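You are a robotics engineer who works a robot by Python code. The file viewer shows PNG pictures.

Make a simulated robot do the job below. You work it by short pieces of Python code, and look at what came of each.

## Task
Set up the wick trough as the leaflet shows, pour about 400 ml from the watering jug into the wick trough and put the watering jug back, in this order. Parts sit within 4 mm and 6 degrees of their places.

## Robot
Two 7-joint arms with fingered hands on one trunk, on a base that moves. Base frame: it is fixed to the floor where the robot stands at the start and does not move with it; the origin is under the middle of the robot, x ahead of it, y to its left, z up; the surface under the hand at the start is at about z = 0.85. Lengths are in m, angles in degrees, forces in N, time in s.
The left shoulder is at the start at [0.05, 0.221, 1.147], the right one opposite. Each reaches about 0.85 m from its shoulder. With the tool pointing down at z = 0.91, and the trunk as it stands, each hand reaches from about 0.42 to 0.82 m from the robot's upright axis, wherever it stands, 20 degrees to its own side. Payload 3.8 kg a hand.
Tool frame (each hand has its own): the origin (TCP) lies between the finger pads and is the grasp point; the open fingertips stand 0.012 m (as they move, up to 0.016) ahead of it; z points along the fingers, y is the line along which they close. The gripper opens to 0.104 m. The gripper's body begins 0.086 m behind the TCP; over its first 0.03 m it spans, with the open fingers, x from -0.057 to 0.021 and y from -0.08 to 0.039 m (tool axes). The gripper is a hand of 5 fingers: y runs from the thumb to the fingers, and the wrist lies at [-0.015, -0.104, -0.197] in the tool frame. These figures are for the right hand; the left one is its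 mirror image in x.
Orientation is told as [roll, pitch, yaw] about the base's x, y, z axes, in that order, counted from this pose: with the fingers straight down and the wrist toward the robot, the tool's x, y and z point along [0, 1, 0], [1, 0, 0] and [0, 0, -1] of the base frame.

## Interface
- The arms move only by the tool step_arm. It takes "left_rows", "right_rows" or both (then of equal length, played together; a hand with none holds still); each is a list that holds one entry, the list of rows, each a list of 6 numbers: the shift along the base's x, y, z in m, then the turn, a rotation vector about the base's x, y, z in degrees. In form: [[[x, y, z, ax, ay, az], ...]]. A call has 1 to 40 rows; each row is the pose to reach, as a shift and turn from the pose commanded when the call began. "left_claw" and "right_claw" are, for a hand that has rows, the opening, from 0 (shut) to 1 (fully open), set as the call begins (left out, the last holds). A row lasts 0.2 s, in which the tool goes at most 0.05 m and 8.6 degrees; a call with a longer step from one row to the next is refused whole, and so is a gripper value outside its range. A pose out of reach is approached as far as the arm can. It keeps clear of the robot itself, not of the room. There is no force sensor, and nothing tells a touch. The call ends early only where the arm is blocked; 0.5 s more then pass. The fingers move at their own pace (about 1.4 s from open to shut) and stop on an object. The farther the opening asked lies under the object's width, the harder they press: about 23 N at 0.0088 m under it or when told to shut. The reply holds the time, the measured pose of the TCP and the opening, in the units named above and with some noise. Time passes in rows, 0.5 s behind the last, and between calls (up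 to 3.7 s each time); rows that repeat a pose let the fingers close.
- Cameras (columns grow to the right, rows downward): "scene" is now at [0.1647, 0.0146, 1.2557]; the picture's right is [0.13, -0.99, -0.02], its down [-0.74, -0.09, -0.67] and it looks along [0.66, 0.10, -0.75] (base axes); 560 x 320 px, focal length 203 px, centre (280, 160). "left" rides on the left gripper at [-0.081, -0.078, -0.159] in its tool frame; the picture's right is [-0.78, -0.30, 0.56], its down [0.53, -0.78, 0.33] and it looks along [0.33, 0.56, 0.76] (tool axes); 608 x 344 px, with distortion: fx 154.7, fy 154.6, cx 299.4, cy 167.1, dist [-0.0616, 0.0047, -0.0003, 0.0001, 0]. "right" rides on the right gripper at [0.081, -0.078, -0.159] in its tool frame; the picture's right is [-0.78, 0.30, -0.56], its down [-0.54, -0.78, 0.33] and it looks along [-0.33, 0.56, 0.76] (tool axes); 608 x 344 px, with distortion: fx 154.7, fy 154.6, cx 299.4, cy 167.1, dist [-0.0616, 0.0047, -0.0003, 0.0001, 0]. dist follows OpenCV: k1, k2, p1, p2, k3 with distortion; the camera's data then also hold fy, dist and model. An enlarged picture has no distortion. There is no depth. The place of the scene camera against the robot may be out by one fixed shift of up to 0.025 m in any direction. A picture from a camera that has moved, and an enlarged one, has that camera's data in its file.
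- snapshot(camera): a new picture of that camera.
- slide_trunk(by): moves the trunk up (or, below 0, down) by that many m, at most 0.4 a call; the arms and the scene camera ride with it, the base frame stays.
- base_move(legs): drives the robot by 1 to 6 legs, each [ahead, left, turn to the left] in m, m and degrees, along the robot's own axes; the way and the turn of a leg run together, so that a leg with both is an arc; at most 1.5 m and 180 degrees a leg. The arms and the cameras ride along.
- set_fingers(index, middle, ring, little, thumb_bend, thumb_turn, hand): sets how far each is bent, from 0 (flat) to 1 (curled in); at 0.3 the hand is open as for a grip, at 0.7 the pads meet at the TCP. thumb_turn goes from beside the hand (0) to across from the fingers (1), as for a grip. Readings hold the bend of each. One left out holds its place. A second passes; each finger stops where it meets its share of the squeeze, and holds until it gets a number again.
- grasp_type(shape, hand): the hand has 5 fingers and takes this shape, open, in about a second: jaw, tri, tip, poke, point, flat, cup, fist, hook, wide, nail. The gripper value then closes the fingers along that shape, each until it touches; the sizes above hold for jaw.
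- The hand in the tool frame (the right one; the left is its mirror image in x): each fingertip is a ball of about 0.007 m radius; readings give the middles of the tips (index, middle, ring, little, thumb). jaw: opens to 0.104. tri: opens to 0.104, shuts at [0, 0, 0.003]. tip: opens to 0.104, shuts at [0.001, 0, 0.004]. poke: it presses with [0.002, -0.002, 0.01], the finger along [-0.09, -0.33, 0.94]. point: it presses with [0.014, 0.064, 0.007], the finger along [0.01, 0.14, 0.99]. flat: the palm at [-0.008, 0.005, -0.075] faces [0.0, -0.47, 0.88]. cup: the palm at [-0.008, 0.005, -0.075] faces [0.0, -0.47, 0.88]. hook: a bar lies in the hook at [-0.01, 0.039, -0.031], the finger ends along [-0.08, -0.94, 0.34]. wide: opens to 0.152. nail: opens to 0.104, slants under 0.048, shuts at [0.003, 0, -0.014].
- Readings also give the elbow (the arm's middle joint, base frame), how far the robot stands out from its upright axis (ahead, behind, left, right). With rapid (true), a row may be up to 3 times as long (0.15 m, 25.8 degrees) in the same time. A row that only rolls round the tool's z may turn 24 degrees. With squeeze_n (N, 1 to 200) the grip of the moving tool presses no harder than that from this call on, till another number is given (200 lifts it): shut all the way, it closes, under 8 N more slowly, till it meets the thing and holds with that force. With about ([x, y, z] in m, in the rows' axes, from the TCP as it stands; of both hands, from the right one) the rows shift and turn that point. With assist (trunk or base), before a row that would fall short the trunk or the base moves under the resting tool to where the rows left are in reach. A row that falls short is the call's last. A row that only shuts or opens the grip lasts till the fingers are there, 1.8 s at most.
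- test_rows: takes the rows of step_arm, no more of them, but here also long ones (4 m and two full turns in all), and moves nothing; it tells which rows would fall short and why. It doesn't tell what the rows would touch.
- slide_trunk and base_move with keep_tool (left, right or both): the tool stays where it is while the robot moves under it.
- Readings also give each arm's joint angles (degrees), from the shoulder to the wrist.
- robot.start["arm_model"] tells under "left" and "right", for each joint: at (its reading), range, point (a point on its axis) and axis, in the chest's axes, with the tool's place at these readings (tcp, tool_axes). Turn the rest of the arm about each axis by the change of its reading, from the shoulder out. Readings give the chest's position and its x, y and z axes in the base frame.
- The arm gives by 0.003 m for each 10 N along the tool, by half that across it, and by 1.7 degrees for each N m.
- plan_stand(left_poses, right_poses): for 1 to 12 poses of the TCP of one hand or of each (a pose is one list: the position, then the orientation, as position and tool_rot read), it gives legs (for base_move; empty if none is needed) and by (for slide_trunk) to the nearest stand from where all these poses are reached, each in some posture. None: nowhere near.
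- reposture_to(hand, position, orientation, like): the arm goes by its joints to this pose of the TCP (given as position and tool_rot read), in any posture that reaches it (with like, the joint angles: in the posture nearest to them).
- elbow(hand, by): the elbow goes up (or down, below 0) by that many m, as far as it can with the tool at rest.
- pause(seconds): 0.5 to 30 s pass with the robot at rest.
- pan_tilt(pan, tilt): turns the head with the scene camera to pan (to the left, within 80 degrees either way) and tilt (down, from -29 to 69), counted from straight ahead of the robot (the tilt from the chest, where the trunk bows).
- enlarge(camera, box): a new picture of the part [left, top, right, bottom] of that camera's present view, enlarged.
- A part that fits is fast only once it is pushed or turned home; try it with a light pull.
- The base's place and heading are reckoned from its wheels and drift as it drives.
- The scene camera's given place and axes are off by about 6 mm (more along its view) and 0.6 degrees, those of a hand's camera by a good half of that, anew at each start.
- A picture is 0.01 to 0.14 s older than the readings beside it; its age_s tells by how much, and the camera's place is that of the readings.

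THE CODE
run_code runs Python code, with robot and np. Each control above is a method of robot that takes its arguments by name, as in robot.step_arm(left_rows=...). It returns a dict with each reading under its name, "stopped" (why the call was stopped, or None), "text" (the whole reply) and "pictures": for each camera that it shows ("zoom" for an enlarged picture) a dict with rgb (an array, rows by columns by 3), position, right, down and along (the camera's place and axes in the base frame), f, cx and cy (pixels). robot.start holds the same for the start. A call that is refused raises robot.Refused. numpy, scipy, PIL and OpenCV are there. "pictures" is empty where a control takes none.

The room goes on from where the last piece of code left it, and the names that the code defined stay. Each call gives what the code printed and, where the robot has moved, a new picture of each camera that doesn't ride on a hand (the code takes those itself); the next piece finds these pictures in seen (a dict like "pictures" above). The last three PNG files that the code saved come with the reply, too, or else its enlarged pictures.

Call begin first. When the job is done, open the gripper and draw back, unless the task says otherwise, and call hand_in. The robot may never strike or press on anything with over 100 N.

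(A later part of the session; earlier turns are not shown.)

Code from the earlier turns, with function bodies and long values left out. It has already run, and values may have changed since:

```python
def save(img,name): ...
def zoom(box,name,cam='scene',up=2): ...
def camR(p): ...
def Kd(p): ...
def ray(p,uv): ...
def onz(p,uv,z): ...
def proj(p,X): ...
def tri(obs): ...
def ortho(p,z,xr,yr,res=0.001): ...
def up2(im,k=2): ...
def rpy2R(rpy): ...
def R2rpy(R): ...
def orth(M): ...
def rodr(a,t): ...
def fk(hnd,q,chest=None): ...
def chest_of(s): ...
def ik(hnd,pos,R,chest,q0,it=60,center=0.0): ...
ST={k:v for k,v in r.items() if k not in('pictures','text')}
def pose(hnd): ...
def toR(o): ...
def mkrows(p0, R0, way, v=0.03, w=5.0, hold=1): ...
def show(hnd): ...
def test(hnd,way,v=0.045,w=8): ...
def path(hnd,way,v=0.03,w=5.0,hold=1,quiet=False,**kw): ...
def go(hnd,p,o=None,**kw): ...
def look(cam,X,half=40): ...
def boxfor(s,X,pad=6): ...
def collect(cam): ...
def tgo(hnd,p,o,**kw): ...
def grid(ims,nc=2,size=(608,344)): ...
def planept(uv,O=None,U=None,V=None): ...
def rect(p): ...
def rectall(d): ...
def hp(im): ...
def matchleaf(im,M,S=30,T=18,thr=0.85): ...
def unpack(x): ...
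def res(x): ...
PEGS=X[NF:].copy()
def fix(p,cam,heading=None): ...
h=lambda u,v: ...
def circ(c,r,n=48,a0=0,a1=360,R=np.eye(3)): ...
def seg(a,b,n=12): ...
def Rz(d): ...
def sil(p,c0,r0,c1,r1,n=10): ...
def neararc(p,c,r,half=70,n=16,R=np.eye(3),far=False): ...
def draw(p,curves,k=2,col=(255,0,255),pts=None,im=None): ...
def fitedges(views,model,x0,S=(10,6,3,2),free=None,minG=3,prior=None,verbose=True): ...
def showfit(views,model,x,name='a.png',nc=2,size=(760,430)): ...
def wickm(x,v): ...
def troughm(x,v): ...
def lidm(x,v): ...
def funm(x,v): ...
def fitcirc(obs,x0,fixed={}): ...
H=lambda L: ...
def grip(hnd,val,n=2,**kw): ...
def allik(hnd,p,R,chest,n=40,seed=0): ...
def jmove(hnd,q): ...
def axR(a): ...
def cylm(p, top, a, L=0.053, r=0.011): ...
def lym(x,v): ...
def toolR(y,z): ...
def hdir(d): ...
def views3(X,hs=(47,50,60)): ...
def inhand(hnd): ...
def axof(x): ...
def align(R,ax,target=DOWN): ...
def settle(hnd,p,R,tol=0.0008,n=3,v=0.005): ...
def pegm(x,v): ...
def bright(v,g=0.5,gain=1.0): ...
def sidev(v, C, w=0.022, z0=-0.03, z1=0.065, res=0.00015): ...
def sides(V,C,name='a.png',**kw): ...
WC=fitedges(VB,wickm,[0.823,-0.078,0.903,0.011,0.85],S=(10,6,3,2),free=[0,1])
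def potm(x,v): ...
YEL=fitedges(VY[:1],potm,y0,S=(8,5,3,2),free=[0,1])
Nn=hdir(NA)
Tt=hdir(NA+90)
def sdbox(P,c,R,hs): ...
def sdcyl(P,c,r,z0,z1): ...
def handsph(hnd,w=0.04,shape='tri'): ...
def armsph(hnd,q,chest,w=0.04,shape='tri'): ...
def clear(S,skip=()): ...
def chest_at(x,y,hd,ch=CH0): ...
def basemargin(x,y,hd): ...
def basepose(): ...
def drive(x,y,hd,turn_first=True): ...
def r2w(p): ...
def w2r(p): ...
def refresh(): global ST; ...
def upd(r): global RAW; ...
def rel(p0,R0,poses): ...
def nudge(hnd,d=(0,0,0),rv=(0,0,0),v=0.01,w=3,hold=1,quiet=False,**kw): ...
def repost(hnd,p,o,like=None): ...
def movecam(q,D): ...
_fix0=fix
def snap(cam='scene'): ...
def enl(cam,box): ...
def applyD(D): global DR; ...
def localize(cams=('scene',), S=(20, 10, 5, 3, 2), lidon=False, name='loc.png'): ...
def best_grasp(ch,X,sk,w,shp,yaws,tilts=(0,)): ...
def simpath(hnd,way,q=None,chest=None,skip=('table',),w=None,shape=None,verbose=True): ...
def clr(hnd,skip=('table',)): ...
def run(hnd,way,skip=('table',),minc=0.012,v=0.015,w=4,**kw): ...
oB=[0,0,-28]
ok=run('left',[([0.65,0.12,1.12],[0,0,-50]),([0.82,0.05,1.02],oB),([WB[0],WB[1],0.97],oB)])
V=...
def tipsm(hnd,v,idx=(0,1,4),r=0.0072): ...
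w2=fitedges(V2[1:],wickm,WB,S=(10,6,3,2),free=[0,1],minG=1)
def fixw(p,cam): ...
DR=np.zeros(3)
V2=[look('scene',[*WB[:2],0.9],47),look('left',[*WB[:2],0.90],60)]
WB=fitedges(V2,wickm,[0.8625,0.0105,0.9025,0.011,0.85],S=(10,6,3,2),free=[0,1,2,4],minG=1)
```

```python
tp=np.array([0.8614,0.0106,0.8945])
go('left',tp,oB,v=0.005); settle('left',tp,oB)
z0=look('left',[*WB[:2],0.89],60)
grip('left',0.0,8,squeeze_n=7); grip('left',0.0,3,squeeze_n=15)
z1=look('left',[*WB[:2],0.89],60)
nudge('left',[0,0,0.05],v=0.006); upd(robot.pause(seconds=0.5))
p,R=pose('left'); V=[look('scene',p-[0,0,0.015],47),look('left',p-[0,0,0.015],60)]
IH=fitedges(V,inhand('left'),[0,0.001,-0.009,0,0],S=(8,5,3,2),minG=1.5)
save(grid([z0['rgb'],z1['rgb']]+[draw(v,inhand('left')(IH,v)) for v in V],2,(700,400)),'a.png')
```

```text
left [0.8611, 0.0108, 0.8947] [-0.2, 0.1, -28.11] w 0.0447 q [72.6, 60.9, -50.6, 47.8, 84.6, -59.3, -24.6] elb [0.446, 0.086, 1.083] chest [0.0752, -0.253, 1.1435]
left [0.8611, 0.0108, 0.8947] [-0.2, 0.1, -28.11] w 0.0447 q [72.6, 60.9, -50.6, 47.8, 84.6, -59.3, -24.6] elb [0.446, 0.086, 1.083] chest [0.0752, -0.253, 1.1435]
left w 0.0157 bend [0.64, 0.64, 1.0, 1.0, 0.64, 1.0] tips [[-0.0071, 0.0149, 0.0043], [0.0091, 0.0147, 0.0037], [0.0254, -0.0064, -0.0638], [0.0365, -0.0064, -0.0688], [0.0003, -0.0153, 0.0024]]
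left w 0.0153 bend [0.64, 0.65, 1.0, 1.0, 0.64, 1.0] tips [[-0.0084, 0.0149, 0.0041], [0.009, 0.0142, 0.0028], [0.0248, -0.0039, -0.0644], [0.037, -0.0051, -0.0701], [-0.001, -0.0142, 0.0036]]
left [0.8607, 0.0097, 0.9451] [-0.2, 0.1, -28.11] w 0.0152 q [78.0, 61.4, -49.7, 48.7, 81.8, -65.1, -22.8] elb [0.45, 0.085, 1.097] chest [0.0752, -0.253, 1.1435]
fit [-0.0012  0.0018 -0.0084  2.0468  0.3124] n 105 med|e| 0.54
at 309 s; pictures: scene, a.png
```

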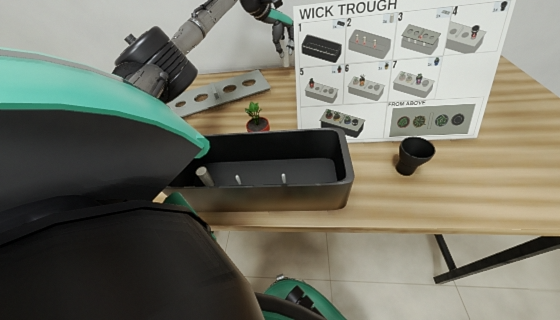

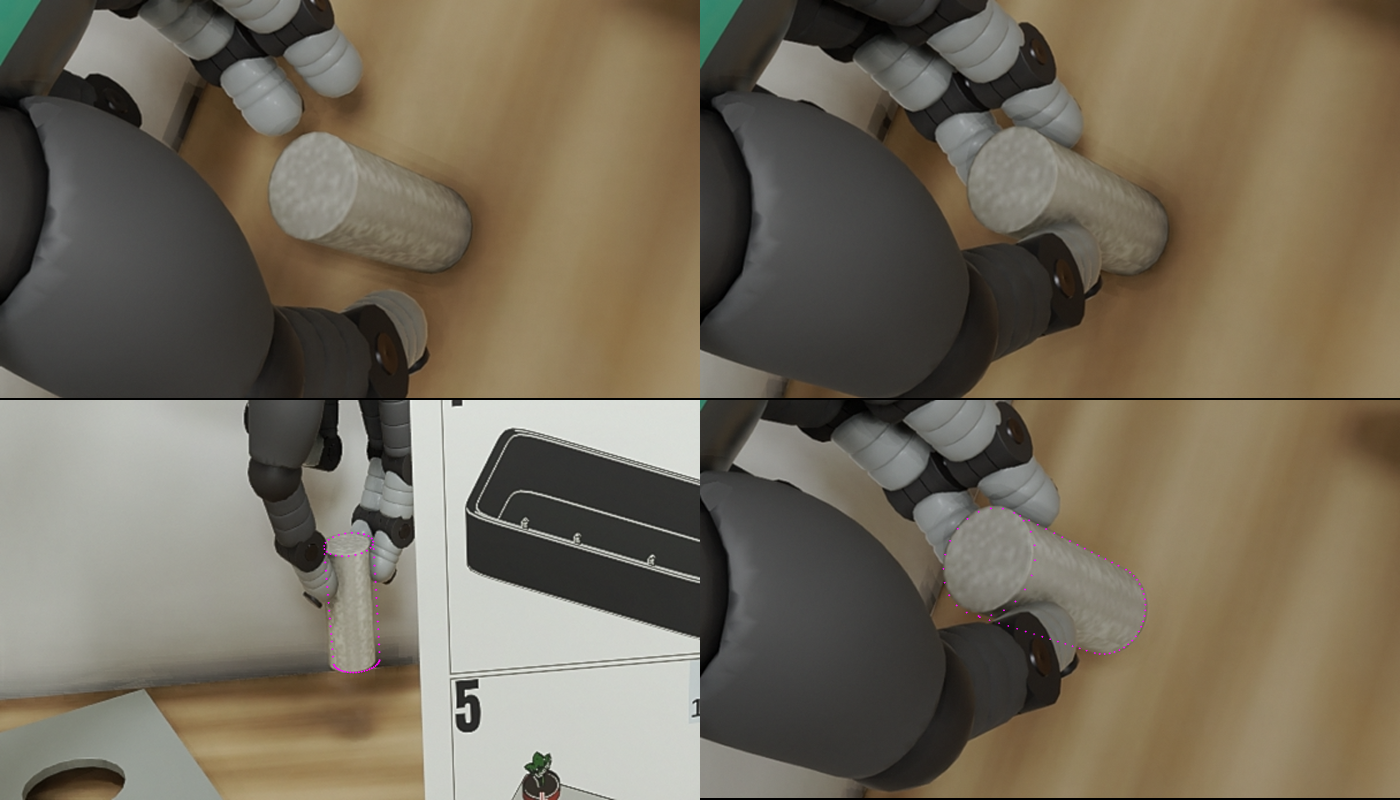

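```python
ok=run('left',[([0.83,0.04,1.05],oB),([0.66,0.09,1.18],[0,0,-35]),([0.58,-0.03,1.22],[0,-5,-35])],v=0.02)
if ok:
    drive(-0.01,-0.02,0,turn_first=True); upd(robot.pan_tilt(pan=0,tilt=45)); upd(robot.pause(seconds=0.5)); localize(); show('left'); show('right')
```

```text
[0.83 0.04 1.05] [  0.   0. -28.] err 0.0001 q [ 87.  67. -48.  55.  80. -78. -20.] elb [0.44 0.11 1.13] clear 0.036 wB 18
[0.66 0.09 1.18] [  0.   0. -35.] err 0.0001 q [ 90.  92. -39.  83.  97. -97. -16.] elb [0.34 0.19 1.16] clear 0.051 jug 30
[ 0.58 -0.03  1.22] [  0.  -5. -35.] err 0.0001 q [ 94.  95. -35. 109. 102. -95.   9.] elb [0.32 0.2  1.16] clear 0.068 jug 30
left [0.831, 0.04, 1.0501] [-0.2, 0.1, -28.11] w 0.0152 q [86.8, 66.8, -46.1, 54.7, 79.0, -78.7, -20.5] elb [0.438, 0.111, 1.129] chest [0.0752, -0.2529, 1.1434]
left [0.6586, 0.0893, 1.1808] [0.1, 0.0, -35.11] w 0.0146 q [86.1, 92.7, -35.1, 83.2, 97.3, -96.8, -15.8] elb [0.336, 0.19, 1.163] chest [0.0752, -0.2529, 1.1434]
left [0.5806, -0.0289, 1.2186] [-0.2, -5.2, -34.91] w 0.0148 q [93.7, 94.8, -34.8, 108.7, 102.4, -95.1, 9.5] elb [0.327, 0.2, 1.162] chest [0.0754, -0.2522, 1.1422]
clear now 0.069 jug 30
base [-0.0139, -0.0213, 0.89] margin 0.120
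leaf n 69 D [ 0.0014  0.0028 -0.5369] med 0.08
fit [ 0.0015  0.003  -0.5639] n 384 med|e| 0.07
DR [ 0.0012  0.0029 -0.4731] base [-0.0126, -0.0184, 0.33] margin 0.117
left [0.3654, 0.4014, 1.2201] [-0.1, -5.2, -9.57] w 0.0138 q [93.7, 94.8, -34.8, 108.7, 102.4, -95.1, 9.5] elb [0.038, 0.496, 1.162] chest [0.0045, -0.0153, 1.1433]
right [0.3494, -0.2652, 1.1715] [0.2, -5.0, 15.03] w 0.0353 q [82.3, 82.6, -22.5, 132.9, 99.4, -94.5, 36.3] elb [0.1, -0.526, 1.148] chest [0.0045, -0.0153, 1.1433]
at 323 s; pictures: scene, loc.png
```

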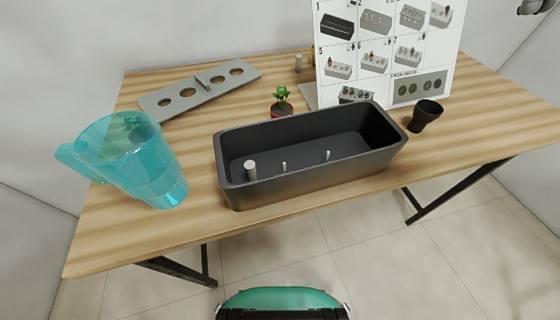

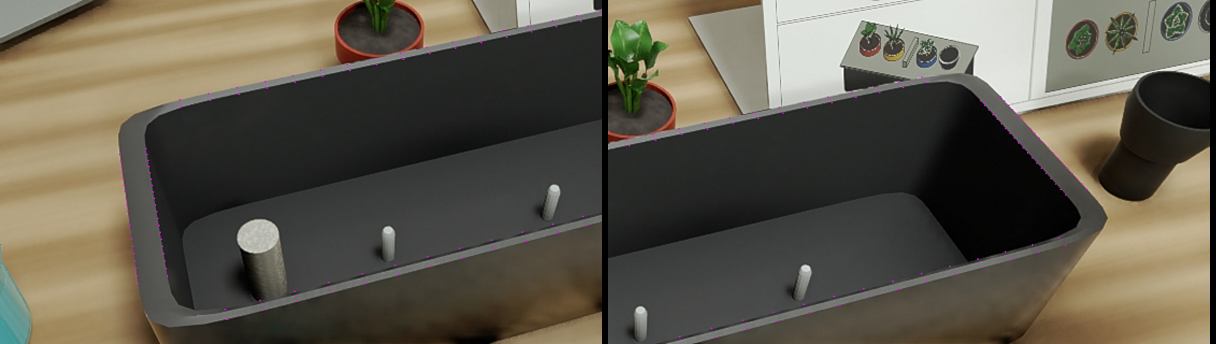

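```python
CAMT={'left':(np.array([-0.081,-0.078,-0.159]),orth([[-0.78,-0.30,0.56],[0.53,-0.78,0.33],[0.33,0.56,0.76]])),'right':(np.array([0.081,-0.078,-0.159]),orth([[-0.78,0.30,-0.56],[-0.54,-0.78,0.33],[-0.33,0.56,0.76]]))}
def other(h_): return 'left' if h_=='right' else 'right'
def observer(hnd,X,az,el,dist,avoid=None,top=3):
    X=np.array(X); C=X+dist*(hdir(az)*np.cos(np.radians(el))+[0,0,np.sin(np.radians(el))]); ch=chest_of(ST); q0=np.array(ST[hnd+'_joint angles']); sg=1 if hnd=='right' else -1
    if avoid is None: o_=other(hnd); avoid=armsph(o_,ST[o_+'_joint angles'],ch)
    out=[]
    for yaw in range(-30,121,15):
      for pit in(15,0,-15,-30,-45):
        for rol in(-20,0,20,40):
            o=[sg*rol,pit,sg*yaw]; R=rpy2R(o); v=CAMT[hnd][1]@R.T@(X-C)
            if v[2]<=0: continue
            u=sg*v[0]/v[2]; w_=v[1]/v[2]
            if not(-1.3<u<-0.3 and abs(w_)<0.6): continue
            p=C-R@CAMT[hnd][0]; q,e=ik(hnd,p,R,ch,q0,40)
            if e>1e-3: continue
            S=armsph(hnd,q,ch,ST[hnd+'_width']); cl=clear(S)
            d=(np.linalg.norm(S[:,None,:3]-avoid[None,:,:3],axis=2)-S[:,None,3]-avoid[None,:,3]).min()
            out.append((min(cl[0],d,0.06)-np.abs(q-q0).sum()*4e-5,p,o,round(float(cl[0]),3),round(float(d),3),round(float(u),2)))
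    out.sort(key=lambda a:-a[0])
    for a in out[:top]: print('obs',a[1:])
    return out[0][1:3] if out else None
PEGS[:,2]=0.8835
Rp=align(rpy2R([0,0,8]),axof(IH)); bot=IH[:3]+axof(IH)*0.053; Pp=PEGS[1]-Rp@bot; print(Pp,R2rpy(Rp))
ok=run('left',[([0.43,0.15,1.20],[0,0,-10]),(Pp+[0,0,0.10],Rp)],v=0.02)
print(test('left',[(Pp-[0,0,0.03],Rp)])['text']); simpath('left',[(Pp-[0,0,0.03],Rp)],skip=('table','trough'))
q,e=ik('left',Pp,Rp,chest_of(ST),ST['left_joint angles'])
ob=observer('right',PEGS[1],-75,45,0.36,avoid=np.vstack([armsph('left',q,chest_of(ST)),armsph('left',ST['left_joint angles'],chest_of(ST))]))
```

```text
[ 0.3948 -0.0219  0.9281] [-2.0468  0.3124  7.9944]
[0.43 0.15 1.2 ] [  0.   0. -10.] err 0.0001 q [ 104.   49.  -47.  114.   82. -109.   48.] elb [0.25 0.41 1.18] clear 0.138 jug 30
[ 0.395 -0.022  1.028] [-2.  0.  8.] err 0.0001 q [  95.   24.  -71.  125.   59. -113.   97.] elb [0.32 0.3  1.13] clear 0.041 jug 30
left [0.4286, 0.1508, 1.1989] [0.2, 0.2, -10.07] w 0.0144 q [108.7, 52.1, -52.9, 114.4, 85.0, -105.4, 48.3] elb [0.232, 0.42, 1.189] chest [0.0045, -0.0163, 1.1435]
left [0.3949, -0.0213, 1.0295] [-2.0, 0.3, 7.83] w 0.0141 q [110.8, 27.4, -83.4, 124.8, 69.3, -101.0, 102.0] elb [0.308, 0.313, 1.195] chest [0.0042, -0.0164, 1.1428]
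clear now 0.068 trough 18
every row is in reach
left fingertips at the last pose, as now bent (base frame): [[0.41, -0.029, 0.894], [0.406, -0.011, 0.894], [0.387, 0.005, 0.961], [0.384, 0.017, 0.967], [0.38, -0.024, 0.894]]
[ 0.395 -0.022  0.898] [-2.  0.  8.] err 0.0001 q [100.  27. -99. 127.  51. -93. 110.] elb [0.32 0.31 1.14] clear 0.053 jug 30
obs (array([ 0.561 , -0.1314,  1.0407]), [-20, -15, 105], 0.068, 0.098, -0.67)
obs (array([ 0.5436, -0.1214,  1.0394]), [0, -30, 90], 0.07, 0.097, -0.75)
obs (array([ 0.5555, -0.1106,  1.0717]), [-20, -30, 105], 0.08, 0.097, -0.94)
at 331 s; pictures: scene
```

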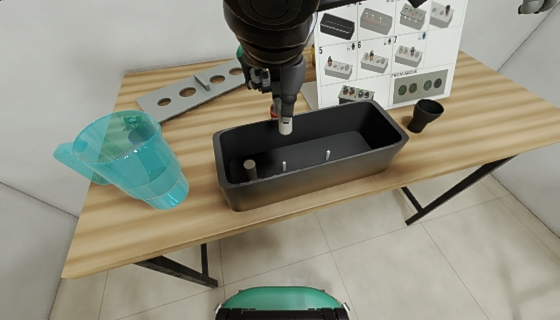

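```python
ok=run('right',[([0.48,-0.27,1.12],[0,-20,55]),([0.54,-0.135,1.045],[0,-30,88])],v=0.02)
upd(robot.pause(seconds=0.5))
p,R=pose('left'); V=views3(p-[0,0,0.02],(47,50,50))
IH=fitedges(V,inhand('left'),IH,S=(8,5,3,2),minG=1.5); showfit(V,inhand('left'),IH,'b.png')
Rp=align(R,axof(IH)); bot=IH[:3]+axof(IH)*0.053; Pp=PEGS[1]-Rp@bot; print(Pp,R2rpy(Rp))
go('left',Pp+[0,0,0.055],Rp,v=0.01); go('left',Pp+[0,0,0.016],Rp,v=0.006); upd(robot.pause(seconds=0.5))
V=views3(PEGS[1]+[0,0,0.02],(47,45,45)); E=sides(V,PEGS[1])
```

```text
[ 0.48 -0.27  1.12] [  0. -20.  55.] err 0.0002 q [ 67.  77. -32. 107. 117. -66. -27.] elb [ 0.13 -0.52  1.12] clear 0.156 trough 11
[ 0.54  -0.135  1.045] [ -0. -30.  88.] err 0.0002 q [ 70.  42. -40.  80. 121. -78. -58.] elb [ 0.26 -0.42  1.05] clear 0.077 trough 11
right [0.4808, -0.2694, 1.1194] [-0.3, -20.0, 55.33] w 0.0353 q [66.1, 76.8, -30.5, 107.2, 116.4, -66.9, -27.0] elb [0.127, -0.518, 1.111] chest [0.0043, -0.0164, 1.1428]
right [0.5397, -0.1347, 1.0456] [0.0, -29.9, 88.03] w 0.0353 q [69.7, 41.9, -38.9, 80.3, 119.8, -79.2, -57.8] elb [0.256, -0.419, 1.047] chest [0.0043, -0.0164, 1.1429]
clear now 0.079 trough 11
fit [-0.0011  0.0028 -0.0079 -0.0294 -1.0348] n 192 med|e| 0.55
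[ 0.394  -0.0218  0.9286] [ 0.0294 -1.0348  7.817 ]
left [0.3933, -0.023, 0.9823] [-0.2, -1.4, 8.13] w 0.0138 q [107.9, 25.6, -89.9, 126.4, 62.6, -100.0, 106.0] elb [0.313, 0.305, 1.183] chest [0.0035, -0.0163, 1.1437]
left [0.3958, -0.0208, 0.9447] [0.0, -0.8, 7.83] w 0.014 q [104.3, 25.8, -94.0, 126.8, 57.1, -97.7, 107.2] elb [0.317, 0.306, 1.164] chest [0.0038, -0.0161, 1.1436]
right dirs [array([-0.0263, -0.9997]), array([ 0.7839, -0.6208]), array([0.974 , 0.2266])]
at 342 s; pictures: scene, b.png, a.png
```

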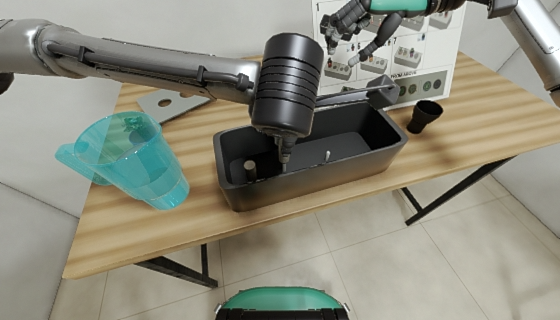

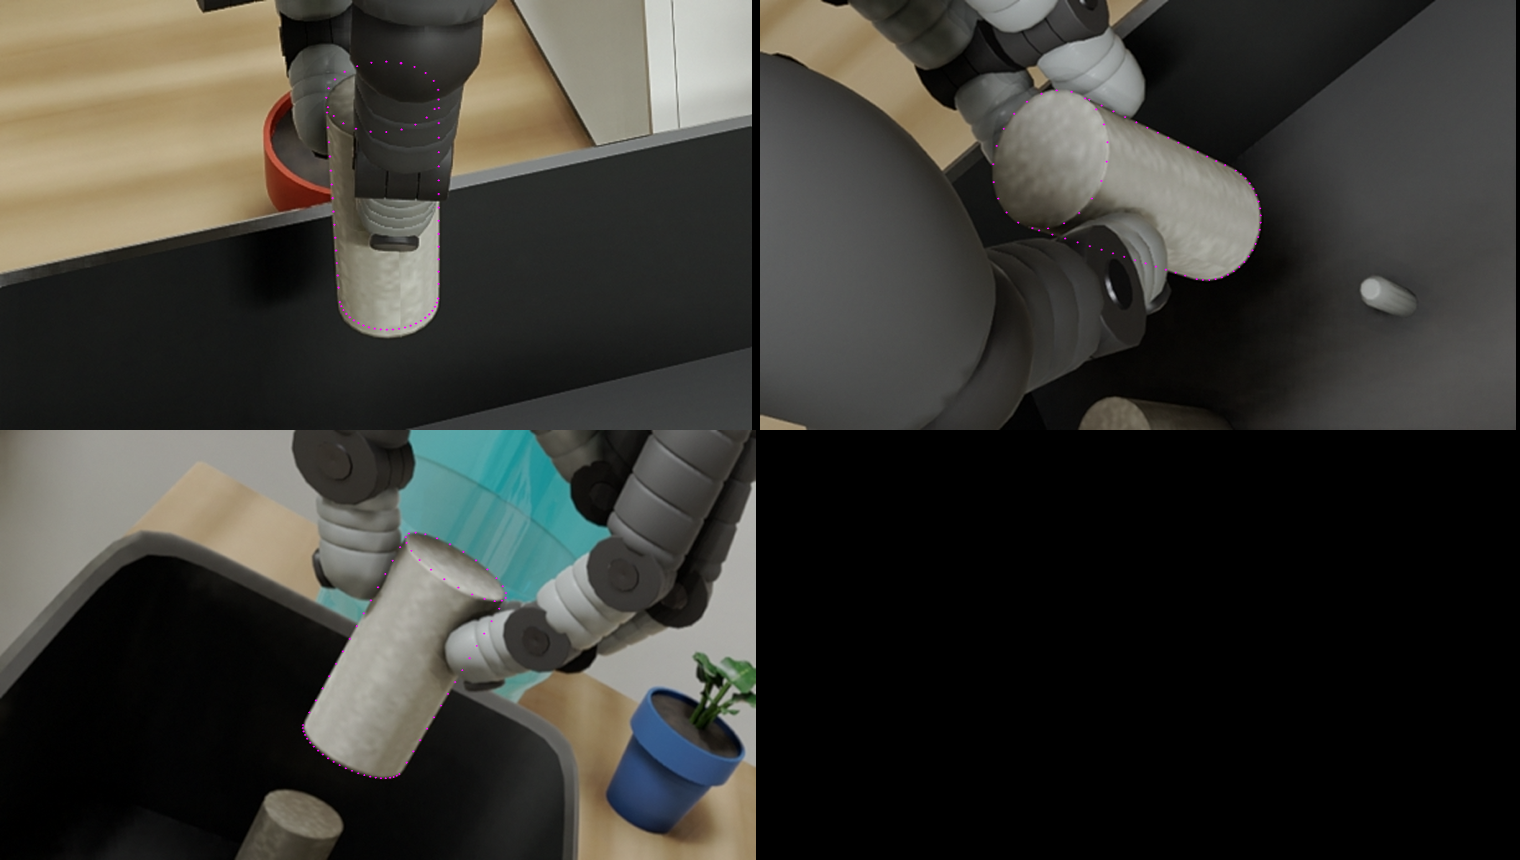

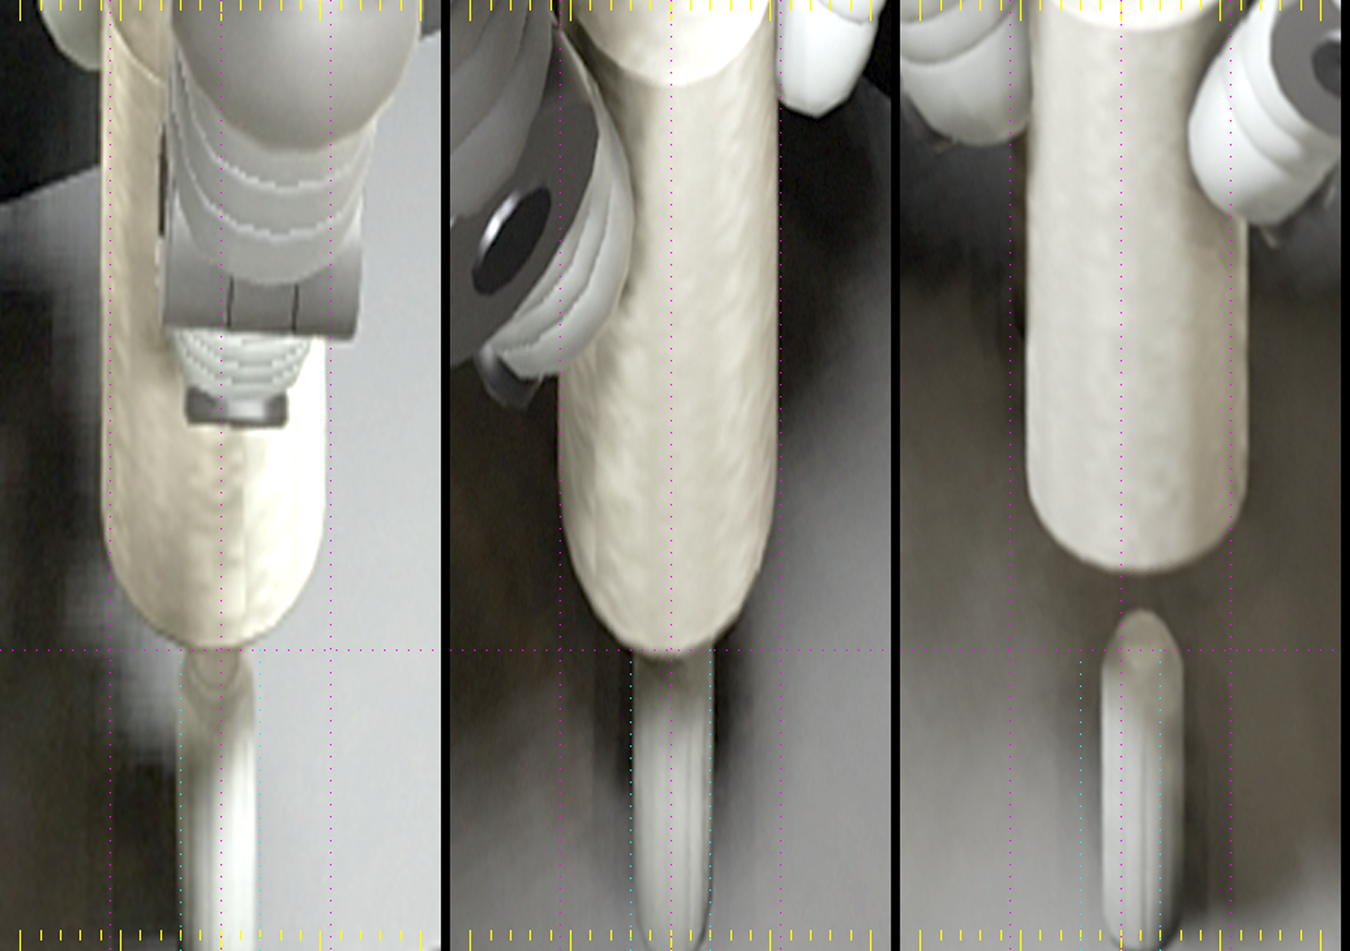

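```python
nudge('left',[0.0004,-0.0003,-0.012],v=0.002,hold=2)
V=views3(PEGS[1]+[0,0,0.015],(47,45,45)); E=sides(V,PEGS[1],'a.png',z0=-0.03,z1=0.04)
```

```text
left [0.3955, -0.021, 0.9343] [0.0, -0.9, 7.83] w 0.014 q [103.3, 25.6, -95.2, 126.8, 55.4, -97.2, 107.9] elb [0.318, 0.306, 1.156] chest [0.0037, -0.0162, 1.1436]
right dirs [array([-0.0263, -0.9997]), array([ 0.784 , -0.6208]), array([0.9741, 0.2262])]
at 344 s; pictures: scene, a.png
```

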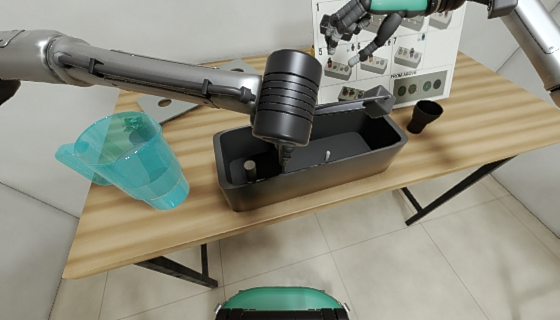

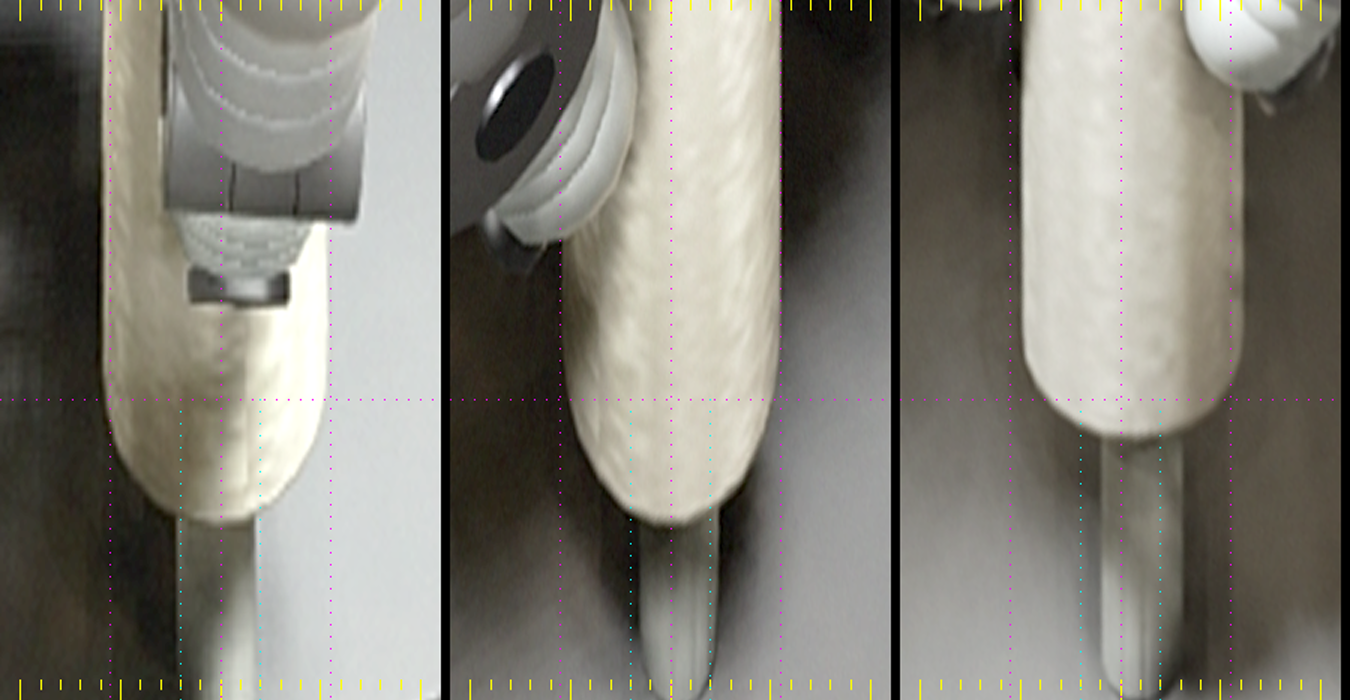

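```python
nudge('left',[0.0007,0.0001,-0.002],v=0.001,hold=1)
nudge('left',[0,0,-0.013],v=0.0015,hold=2)
V=views3(PEGS[1]+[0,0,0.005],(47,45,45)); E=sides(V,PEGS[1],'a.png',z0=-0.04,z1=0.05)
```

```text
left [0.3964, -0.0208, 0.9316] [0.0, -0.8, 7.83] w 0.014 q [103.0, 25.6, -95.5, 126.5, 55.0, -96.9, 107.8] elb [0.321, 0.308, 1.156] chest [0.0038, -0.0162, 1.1436]
left [0.3968, -0.0212, 0.9182] [-0.1, -0.8, 7.83] w 0.0142 q [101.8, 25.6, -96.8, 126.3, 53.1, -96.2, 108.3] elb [0.322, 0.306, 1.15] chest [0.0037, -0.0162, 1.1436]
right dirs [array([-0.0263, -0.9997]), array([ 0.788 , -0.6157]), array([0.9742, 0.2258])]
at 347 s; pictures: scene, a.png
```

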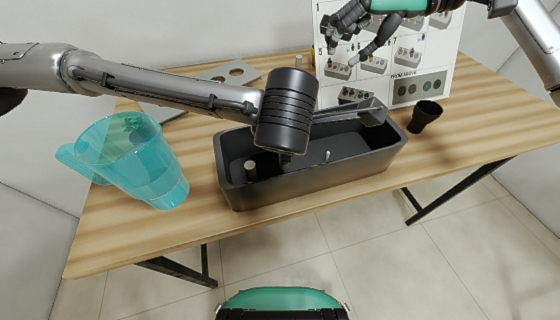

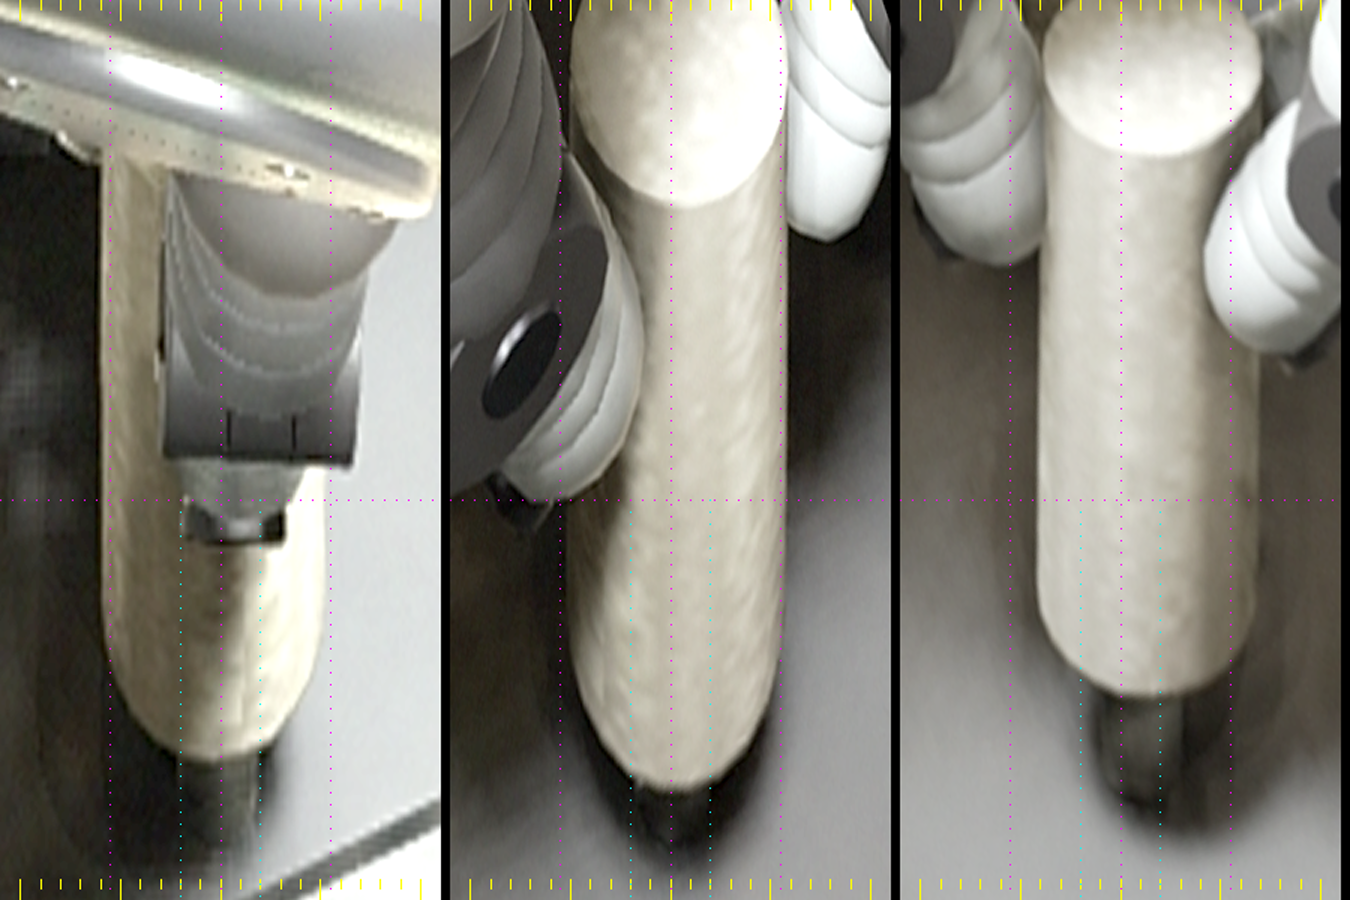

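```python
nudge('left',[0,0,-0.016],v=0.002,hold=1)
nudge('left',[0,0,-0.005],v=0.001,hold=2)
V=views3(PEGS[1]+[0,0,0.0],(47,45,45)); E=sides(V[1:],PEGS[1],'a.png',z0=-0.05,z1=0.045)
nudge('left',[0,0,0.002],v=0.002,hold=1)
grip('left',0.22,3); grip('left',0.36,3)
nudge('left',[0,0,0.04],v=0.005); nudge('left',[0,0,0.11],v=0.015); upd(robot.pause(seconds=0.5))
V=views3(PEGS[1]+[0,0,0.0],(47,45,45))
W2=fitedges(V,wickm,[PEGS[1][0],PEGS[1][1],0.909,0.011,0.856],S=(6,4,3,2)); showfit(V,wickm,W2,'b.png')
```

```text
left [0.3967, -0.0201, 0.9022] [-0.1, -0.9, 7.83] w 0.014 q [100.9, 25.4, -99.3, 126.2, 50.9, -94.9, 109.7] elb [0.318, 0.304, 1.145] chest [0.0037, -0.0161, 1.1439]
left [0.3973, -0.0221, 0.9005] [-0.1, -1.1, 7.83] w 0.0141 q [100.6, 25.1, -99.5, 125.9, 50.5, -94.8, 109.7] elb [0.318, 0.305, 1.14] chest [0.0032, -0.016, 1.1439]
right dirs [array([ 0.7912, -0.6115]), array([0.9744, 0.2249])]
left [0.3974, -0.0221, 0.9006] [-0.1, -1.0, 7.73] w 0.0144 q [100.7, 25.1, -99.4, 125.9, 50.6, -94.8, 109.7] elb [0.318, 0.305, 1.14] chest [0.0034, -0.0161, 1.1439]
left w 0.0231 bend [0.61, 0.61, 0.96, 0.97, 0.61, 1.0] tips [[-0.009, 0.019, 0.0041], [0.0092, 0.0181, 0.0035], [0.0243, -0.0073, -0.0559], [0.0373, -0.008, -0.0629], [0.0, -0.0186, 0.0022]]
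left w 0.0379 bend [0.56, 0.55, 0.95, 0.96, 0.55, 1.0] tips [[-0.0092, 0.025, 0.0046], [0.0091, 0.0266, 0.0042], [0.0243, -0.0073, -0.0559], [0.0361, -0.0076, -0.0619], [0.0001, -0.027, 0.0029]]
left [0.3975, -0.0225, 0.9398] [0.0, -1.0, 7.73] w 0.0379 q [104.5, 25.6, -94.8, 126.6, 56.8, -97.2, 107.6] elb [0.318, 0.307, 1.161] chest [0.0055, -0.0156, 1.1424]
left [0.3971, -0.0219, 1.0496] [-0.1, -1.0, 7.73] w 0.0379 q [115.5, 26.0, -84.9, 122.9, 72.5, -101.2, 101.3] elb [0.305, 0.305, 1.225] chest [0.0029, -0.0155, 1.147]
fit [ 0.3986 -0.0225  0.9067  0.0111  0.8536] n 105 med|e| 0.46
at 358 s; pictures: scene, a.png, b.png
```

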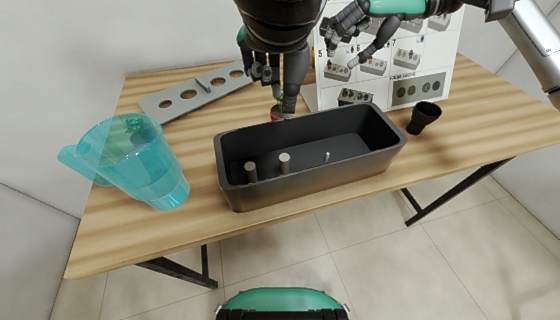

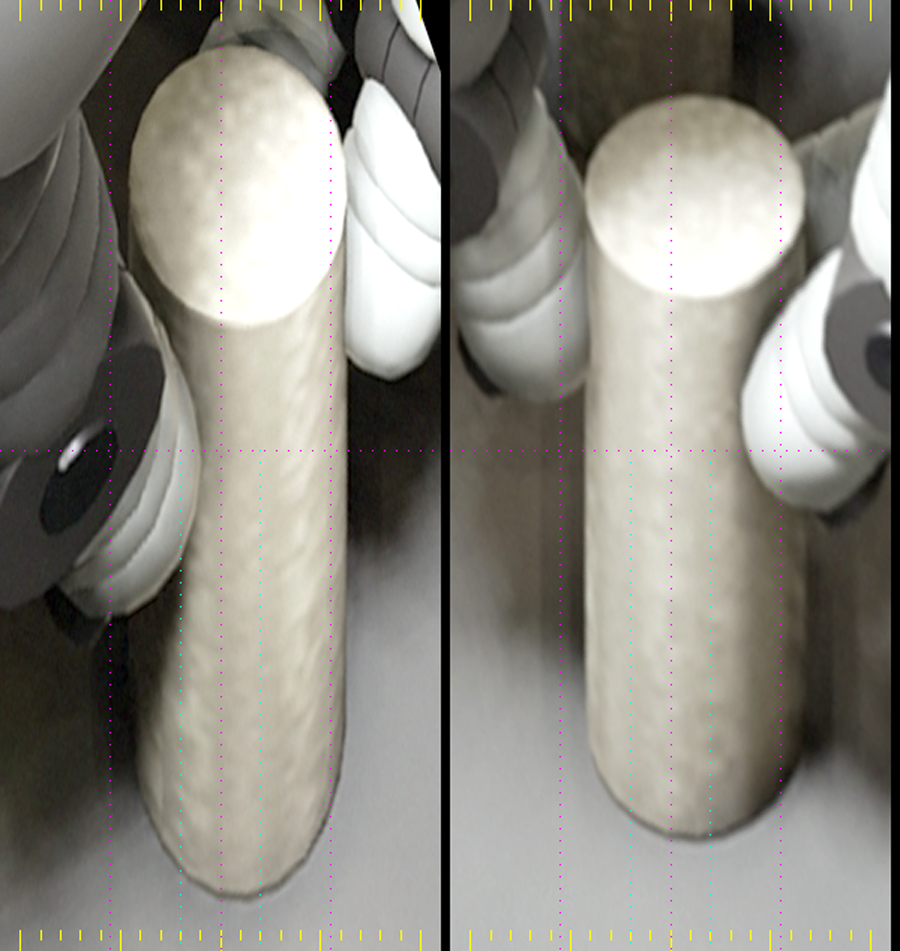

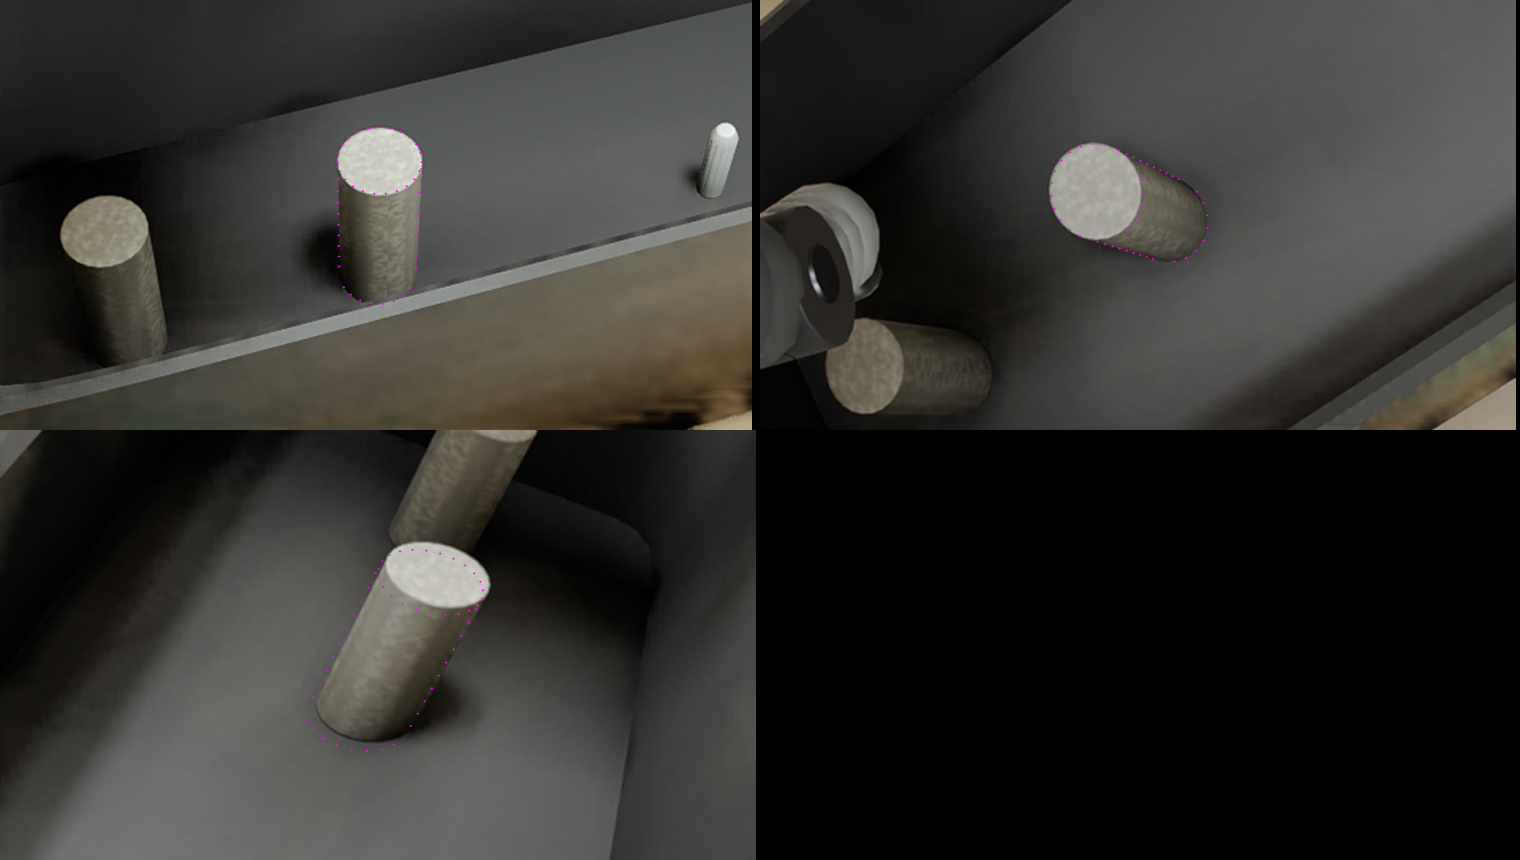

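```python
def robotpt(p): b=basepose(); return np.array([b[0],b[1],0])+Rz(b[2])@np.array(p,float)
def roboto(o): return Rz(basepose()[2])@rpy2R(o)
ok=run('left',[([0.43,0.12,1.20],[0,0,-5]),(robotpt([0.37,0.38,1.23]),roboto([0,-5,-15]))],v=0.02)
ok=ok and run('right',[([0.48,-0.27,1.13],[0,-20,55]),(robotpt([0.35,-0.24,1.17]),roboto([0,-5,15]))],v=0.02)
for hd in(-30,-36,-42):
  for t in(-0.24,-0.28):
    n=basemargin(0,0,hd)-0.052; b=Nn*n+Tt*t; ch=chest_at(b[0],b[1],hd); print(hd,t,b)
    print('  C noY',best_grasp(ch,[*WC[:2],0.895],('wC','wB','yel'),0.036,'tri',range(-120,-29,15))[:2])
    print('  Y',best_grasp(ch,[*YEL[:2],0.911],('yel','wB'),0.075,'jaw',range(-120,-29,10))[:2])
```

```text
[0.43 0.12 1.2 ] [ 0.  0. -5.] err 0.0001 q [ 123.   50.  -70.  114.   88. -100.   58.] elb [0.23 0.41 1.24] clear 0.095 trough 18
[0.355 0.364 1.23 ] [  0.  -5. -15.] err 0.0001 q [122.  91. -60. 112. 104. -98.  12.] elb [0.05 0.5  1.16] clear 0.164 jug 11
left [0.4292, 0.1218, 1.1987] [-0.1, 0.4, -4.97] w 0.0379 q [123.7, 50.3, -69.9, 113.6, 89.2, -100.4, 57.9] elb [0.23, 0.415, 1.234] chest [0.0037, -0.0147, 1.143]
left [0.3555, 0.3621, 1.2303] [0.3, -4.9, -14.67] w 0.0379 q [120.0, 90.4, -56.9, 111.5, 104.2, -98.7, 12.1] elb [0.058, 0.497, 1.159] chest [0.0039, -0.015, 1.1442]
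clear now 0.196 jug 24
[ 0.48 -0.27  1.13] [  0. -20.  55.] err 0.0001 q [ 68.  76. -31. 106. 117. -68. -26.] elb [ 0.13 -0.52  1.12] clear 0.080 trough 11
[ 0.339 -0.256  1.17 ] [-0. -5. 15.] err 0.0002 q [ 82.  83. -21. 135. 100. -94.  38.] elb [ 0.1  -0.52  1.15] clear 0.167 trough 11
right [0.4798, -0.2717, 1.13] [-0.1, -20.2, 54.73] w 0.0353 q [66.3, 75.8, -28.9, 106.3, 115.8, -68.5, -25.8] elb [0.131, -0.515, 1.113] chest [0.0038, -0.0151, 1.1442]
right [0.3387, -0.256, 1.1704] [0.4, -4.8, 15.43] w 0.0353 q [80.0, 82.0, -19.1, 135.1, 100.4, -95.3, 38.6] elb [0.101, -0.524, 1.15] chest [0.0039, -0.015, 1.1442]
clear now 0.213 trough 18
-30 -0.24 [ 0.0962 -0.2222  0.    ]
  C noY [(0.06, 'red', 30, -90, 0, 47), (0.051, 'leaf', 9, -75, 0, 61)]
  Y [(0.027, 'wC', 11, -80, 0, 35), (0.018, 'stand', 9, -70, 0, 48)]
-30 -0.28 [ 0.1071 -0.2607  0.    ]
  C noY [(0.056, 'red', 30, -90, 0, 49), (0.051, 'leaf', 9, -75, 0, 62)]
  Y [(0.027, 'wC', 11, -80, 0, 42), (0.018, 'stand', 9, -70, 0, 53)]
-36 -0.24 [ 0.0993 -0.2213  0.    ]
  C noY [(0.067, 'wall', 0, -90, 0, 56), (0.051, 'leaf', 9, -75, 0, 67)]
  Y [(0.027, 'wC', 11, -80, 0, 48), (0.026, 'leaf', 40, -90, 0, 36)]
-36 -0.28 [ 0.1102 -0.2598  0.    ]
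  C noY [(0.067, 'wall', 0, -90, 0, 57), (0.051, 'leaf', 9, -75, 0, 68)]
  Y [(0.027, 'wC', 11, -80, 0, 52), (0.024, 'leaf', 40, -90, 0, 42)]
-42 -0.24 [ 0.1044 -0.2199  0.    ]
  C noY [(0.067, 'wall', 0, -90, 0, 63), (0.051, 'leaf', 9, -75, 0, 73)]
  Y [(0.032, 'wC', 11, -90, 0, 48), (0.027, 'wC', 11, -80, 0, 58)]
-42 -0.28 [ 0.1153 -0.2583  0.    ]
  C noY [(0.067, 'wall', 0, -90, 0, 64), (0.051, 'leaf', 9, -75, 0, 73)]
  Y [(0.032, 'wC', 11, -90, 0, 52), (0.027, 'wC', 11, -80, 0, 61)]
at 371 s; pictures: scene
```

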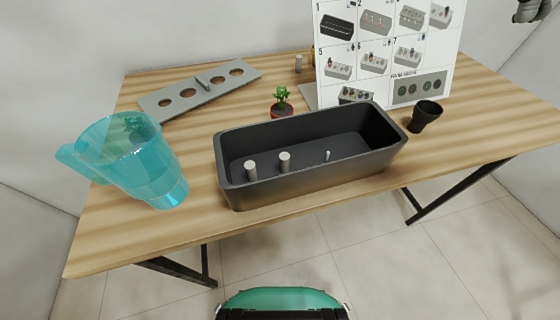

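```python
drive(0.053,-0.246,-37,turn_first=False); upd(robot.pan_tilt(pan=50,tilt=45)); upd(robot.pause(seconds=0.5)); localize()
b=basepose(); adv=basemargin(*b)-0.054; drive(b[0]+Nn[0]*adv,b[1]+Nn[1]*adv,b[2]); upd(robot.pause(seconds=0.5)); localize(); show('left'); show('right')
save(up2(snap('right')['rgb']),'a.png')
```

```text
base [0.0539, -0.2443, -37.47] margin 0.103
leaf n 89 D [-0.0004  0.0007  0.1264] med 0.13
fit [-0.0006 -0.0019  0.3175] n 383 med|e| 0.25
DR [ 0.0006  0.001  -0.1556] base [0.0546, -0.2459, -37.06] margin 0.102
base [0.1061, -0.2323, -37.36] margin 0.049
leaf n 90 D [ 0.0001  0.0022 -0.1681] med 0.21
fit [ 0.     -0.0002  0.0113] n 364 med|e| 0.27
DR [ 0.0006  0.0008 -0.1443] base [0.1058, -0.2326, -37.34] margin 0.050
left [0.6238, -0.1541, 1.2316] [0.2, -4.9, -51.84] w 0.0379 q [120.0, 90.3, -56.8, 111.4, 104.1, -98.8, 12.2] elb [0.467, 0.135, 1.158] chest [0.1128, -0.2415, 1.1437]
right [0.2352, -0.6359, 1.1696] [0.5, -4.7, -21.84] w 0.0361 q [80.0, 81.9, -19.1, 135.0, 100.4, -95.4, 38.5] elb [-0.119, -0.707, 1.146] chest [0.1128, -0.2415, 1.1437]
at 378 s; pictures: scene, loc.png, a.png
```

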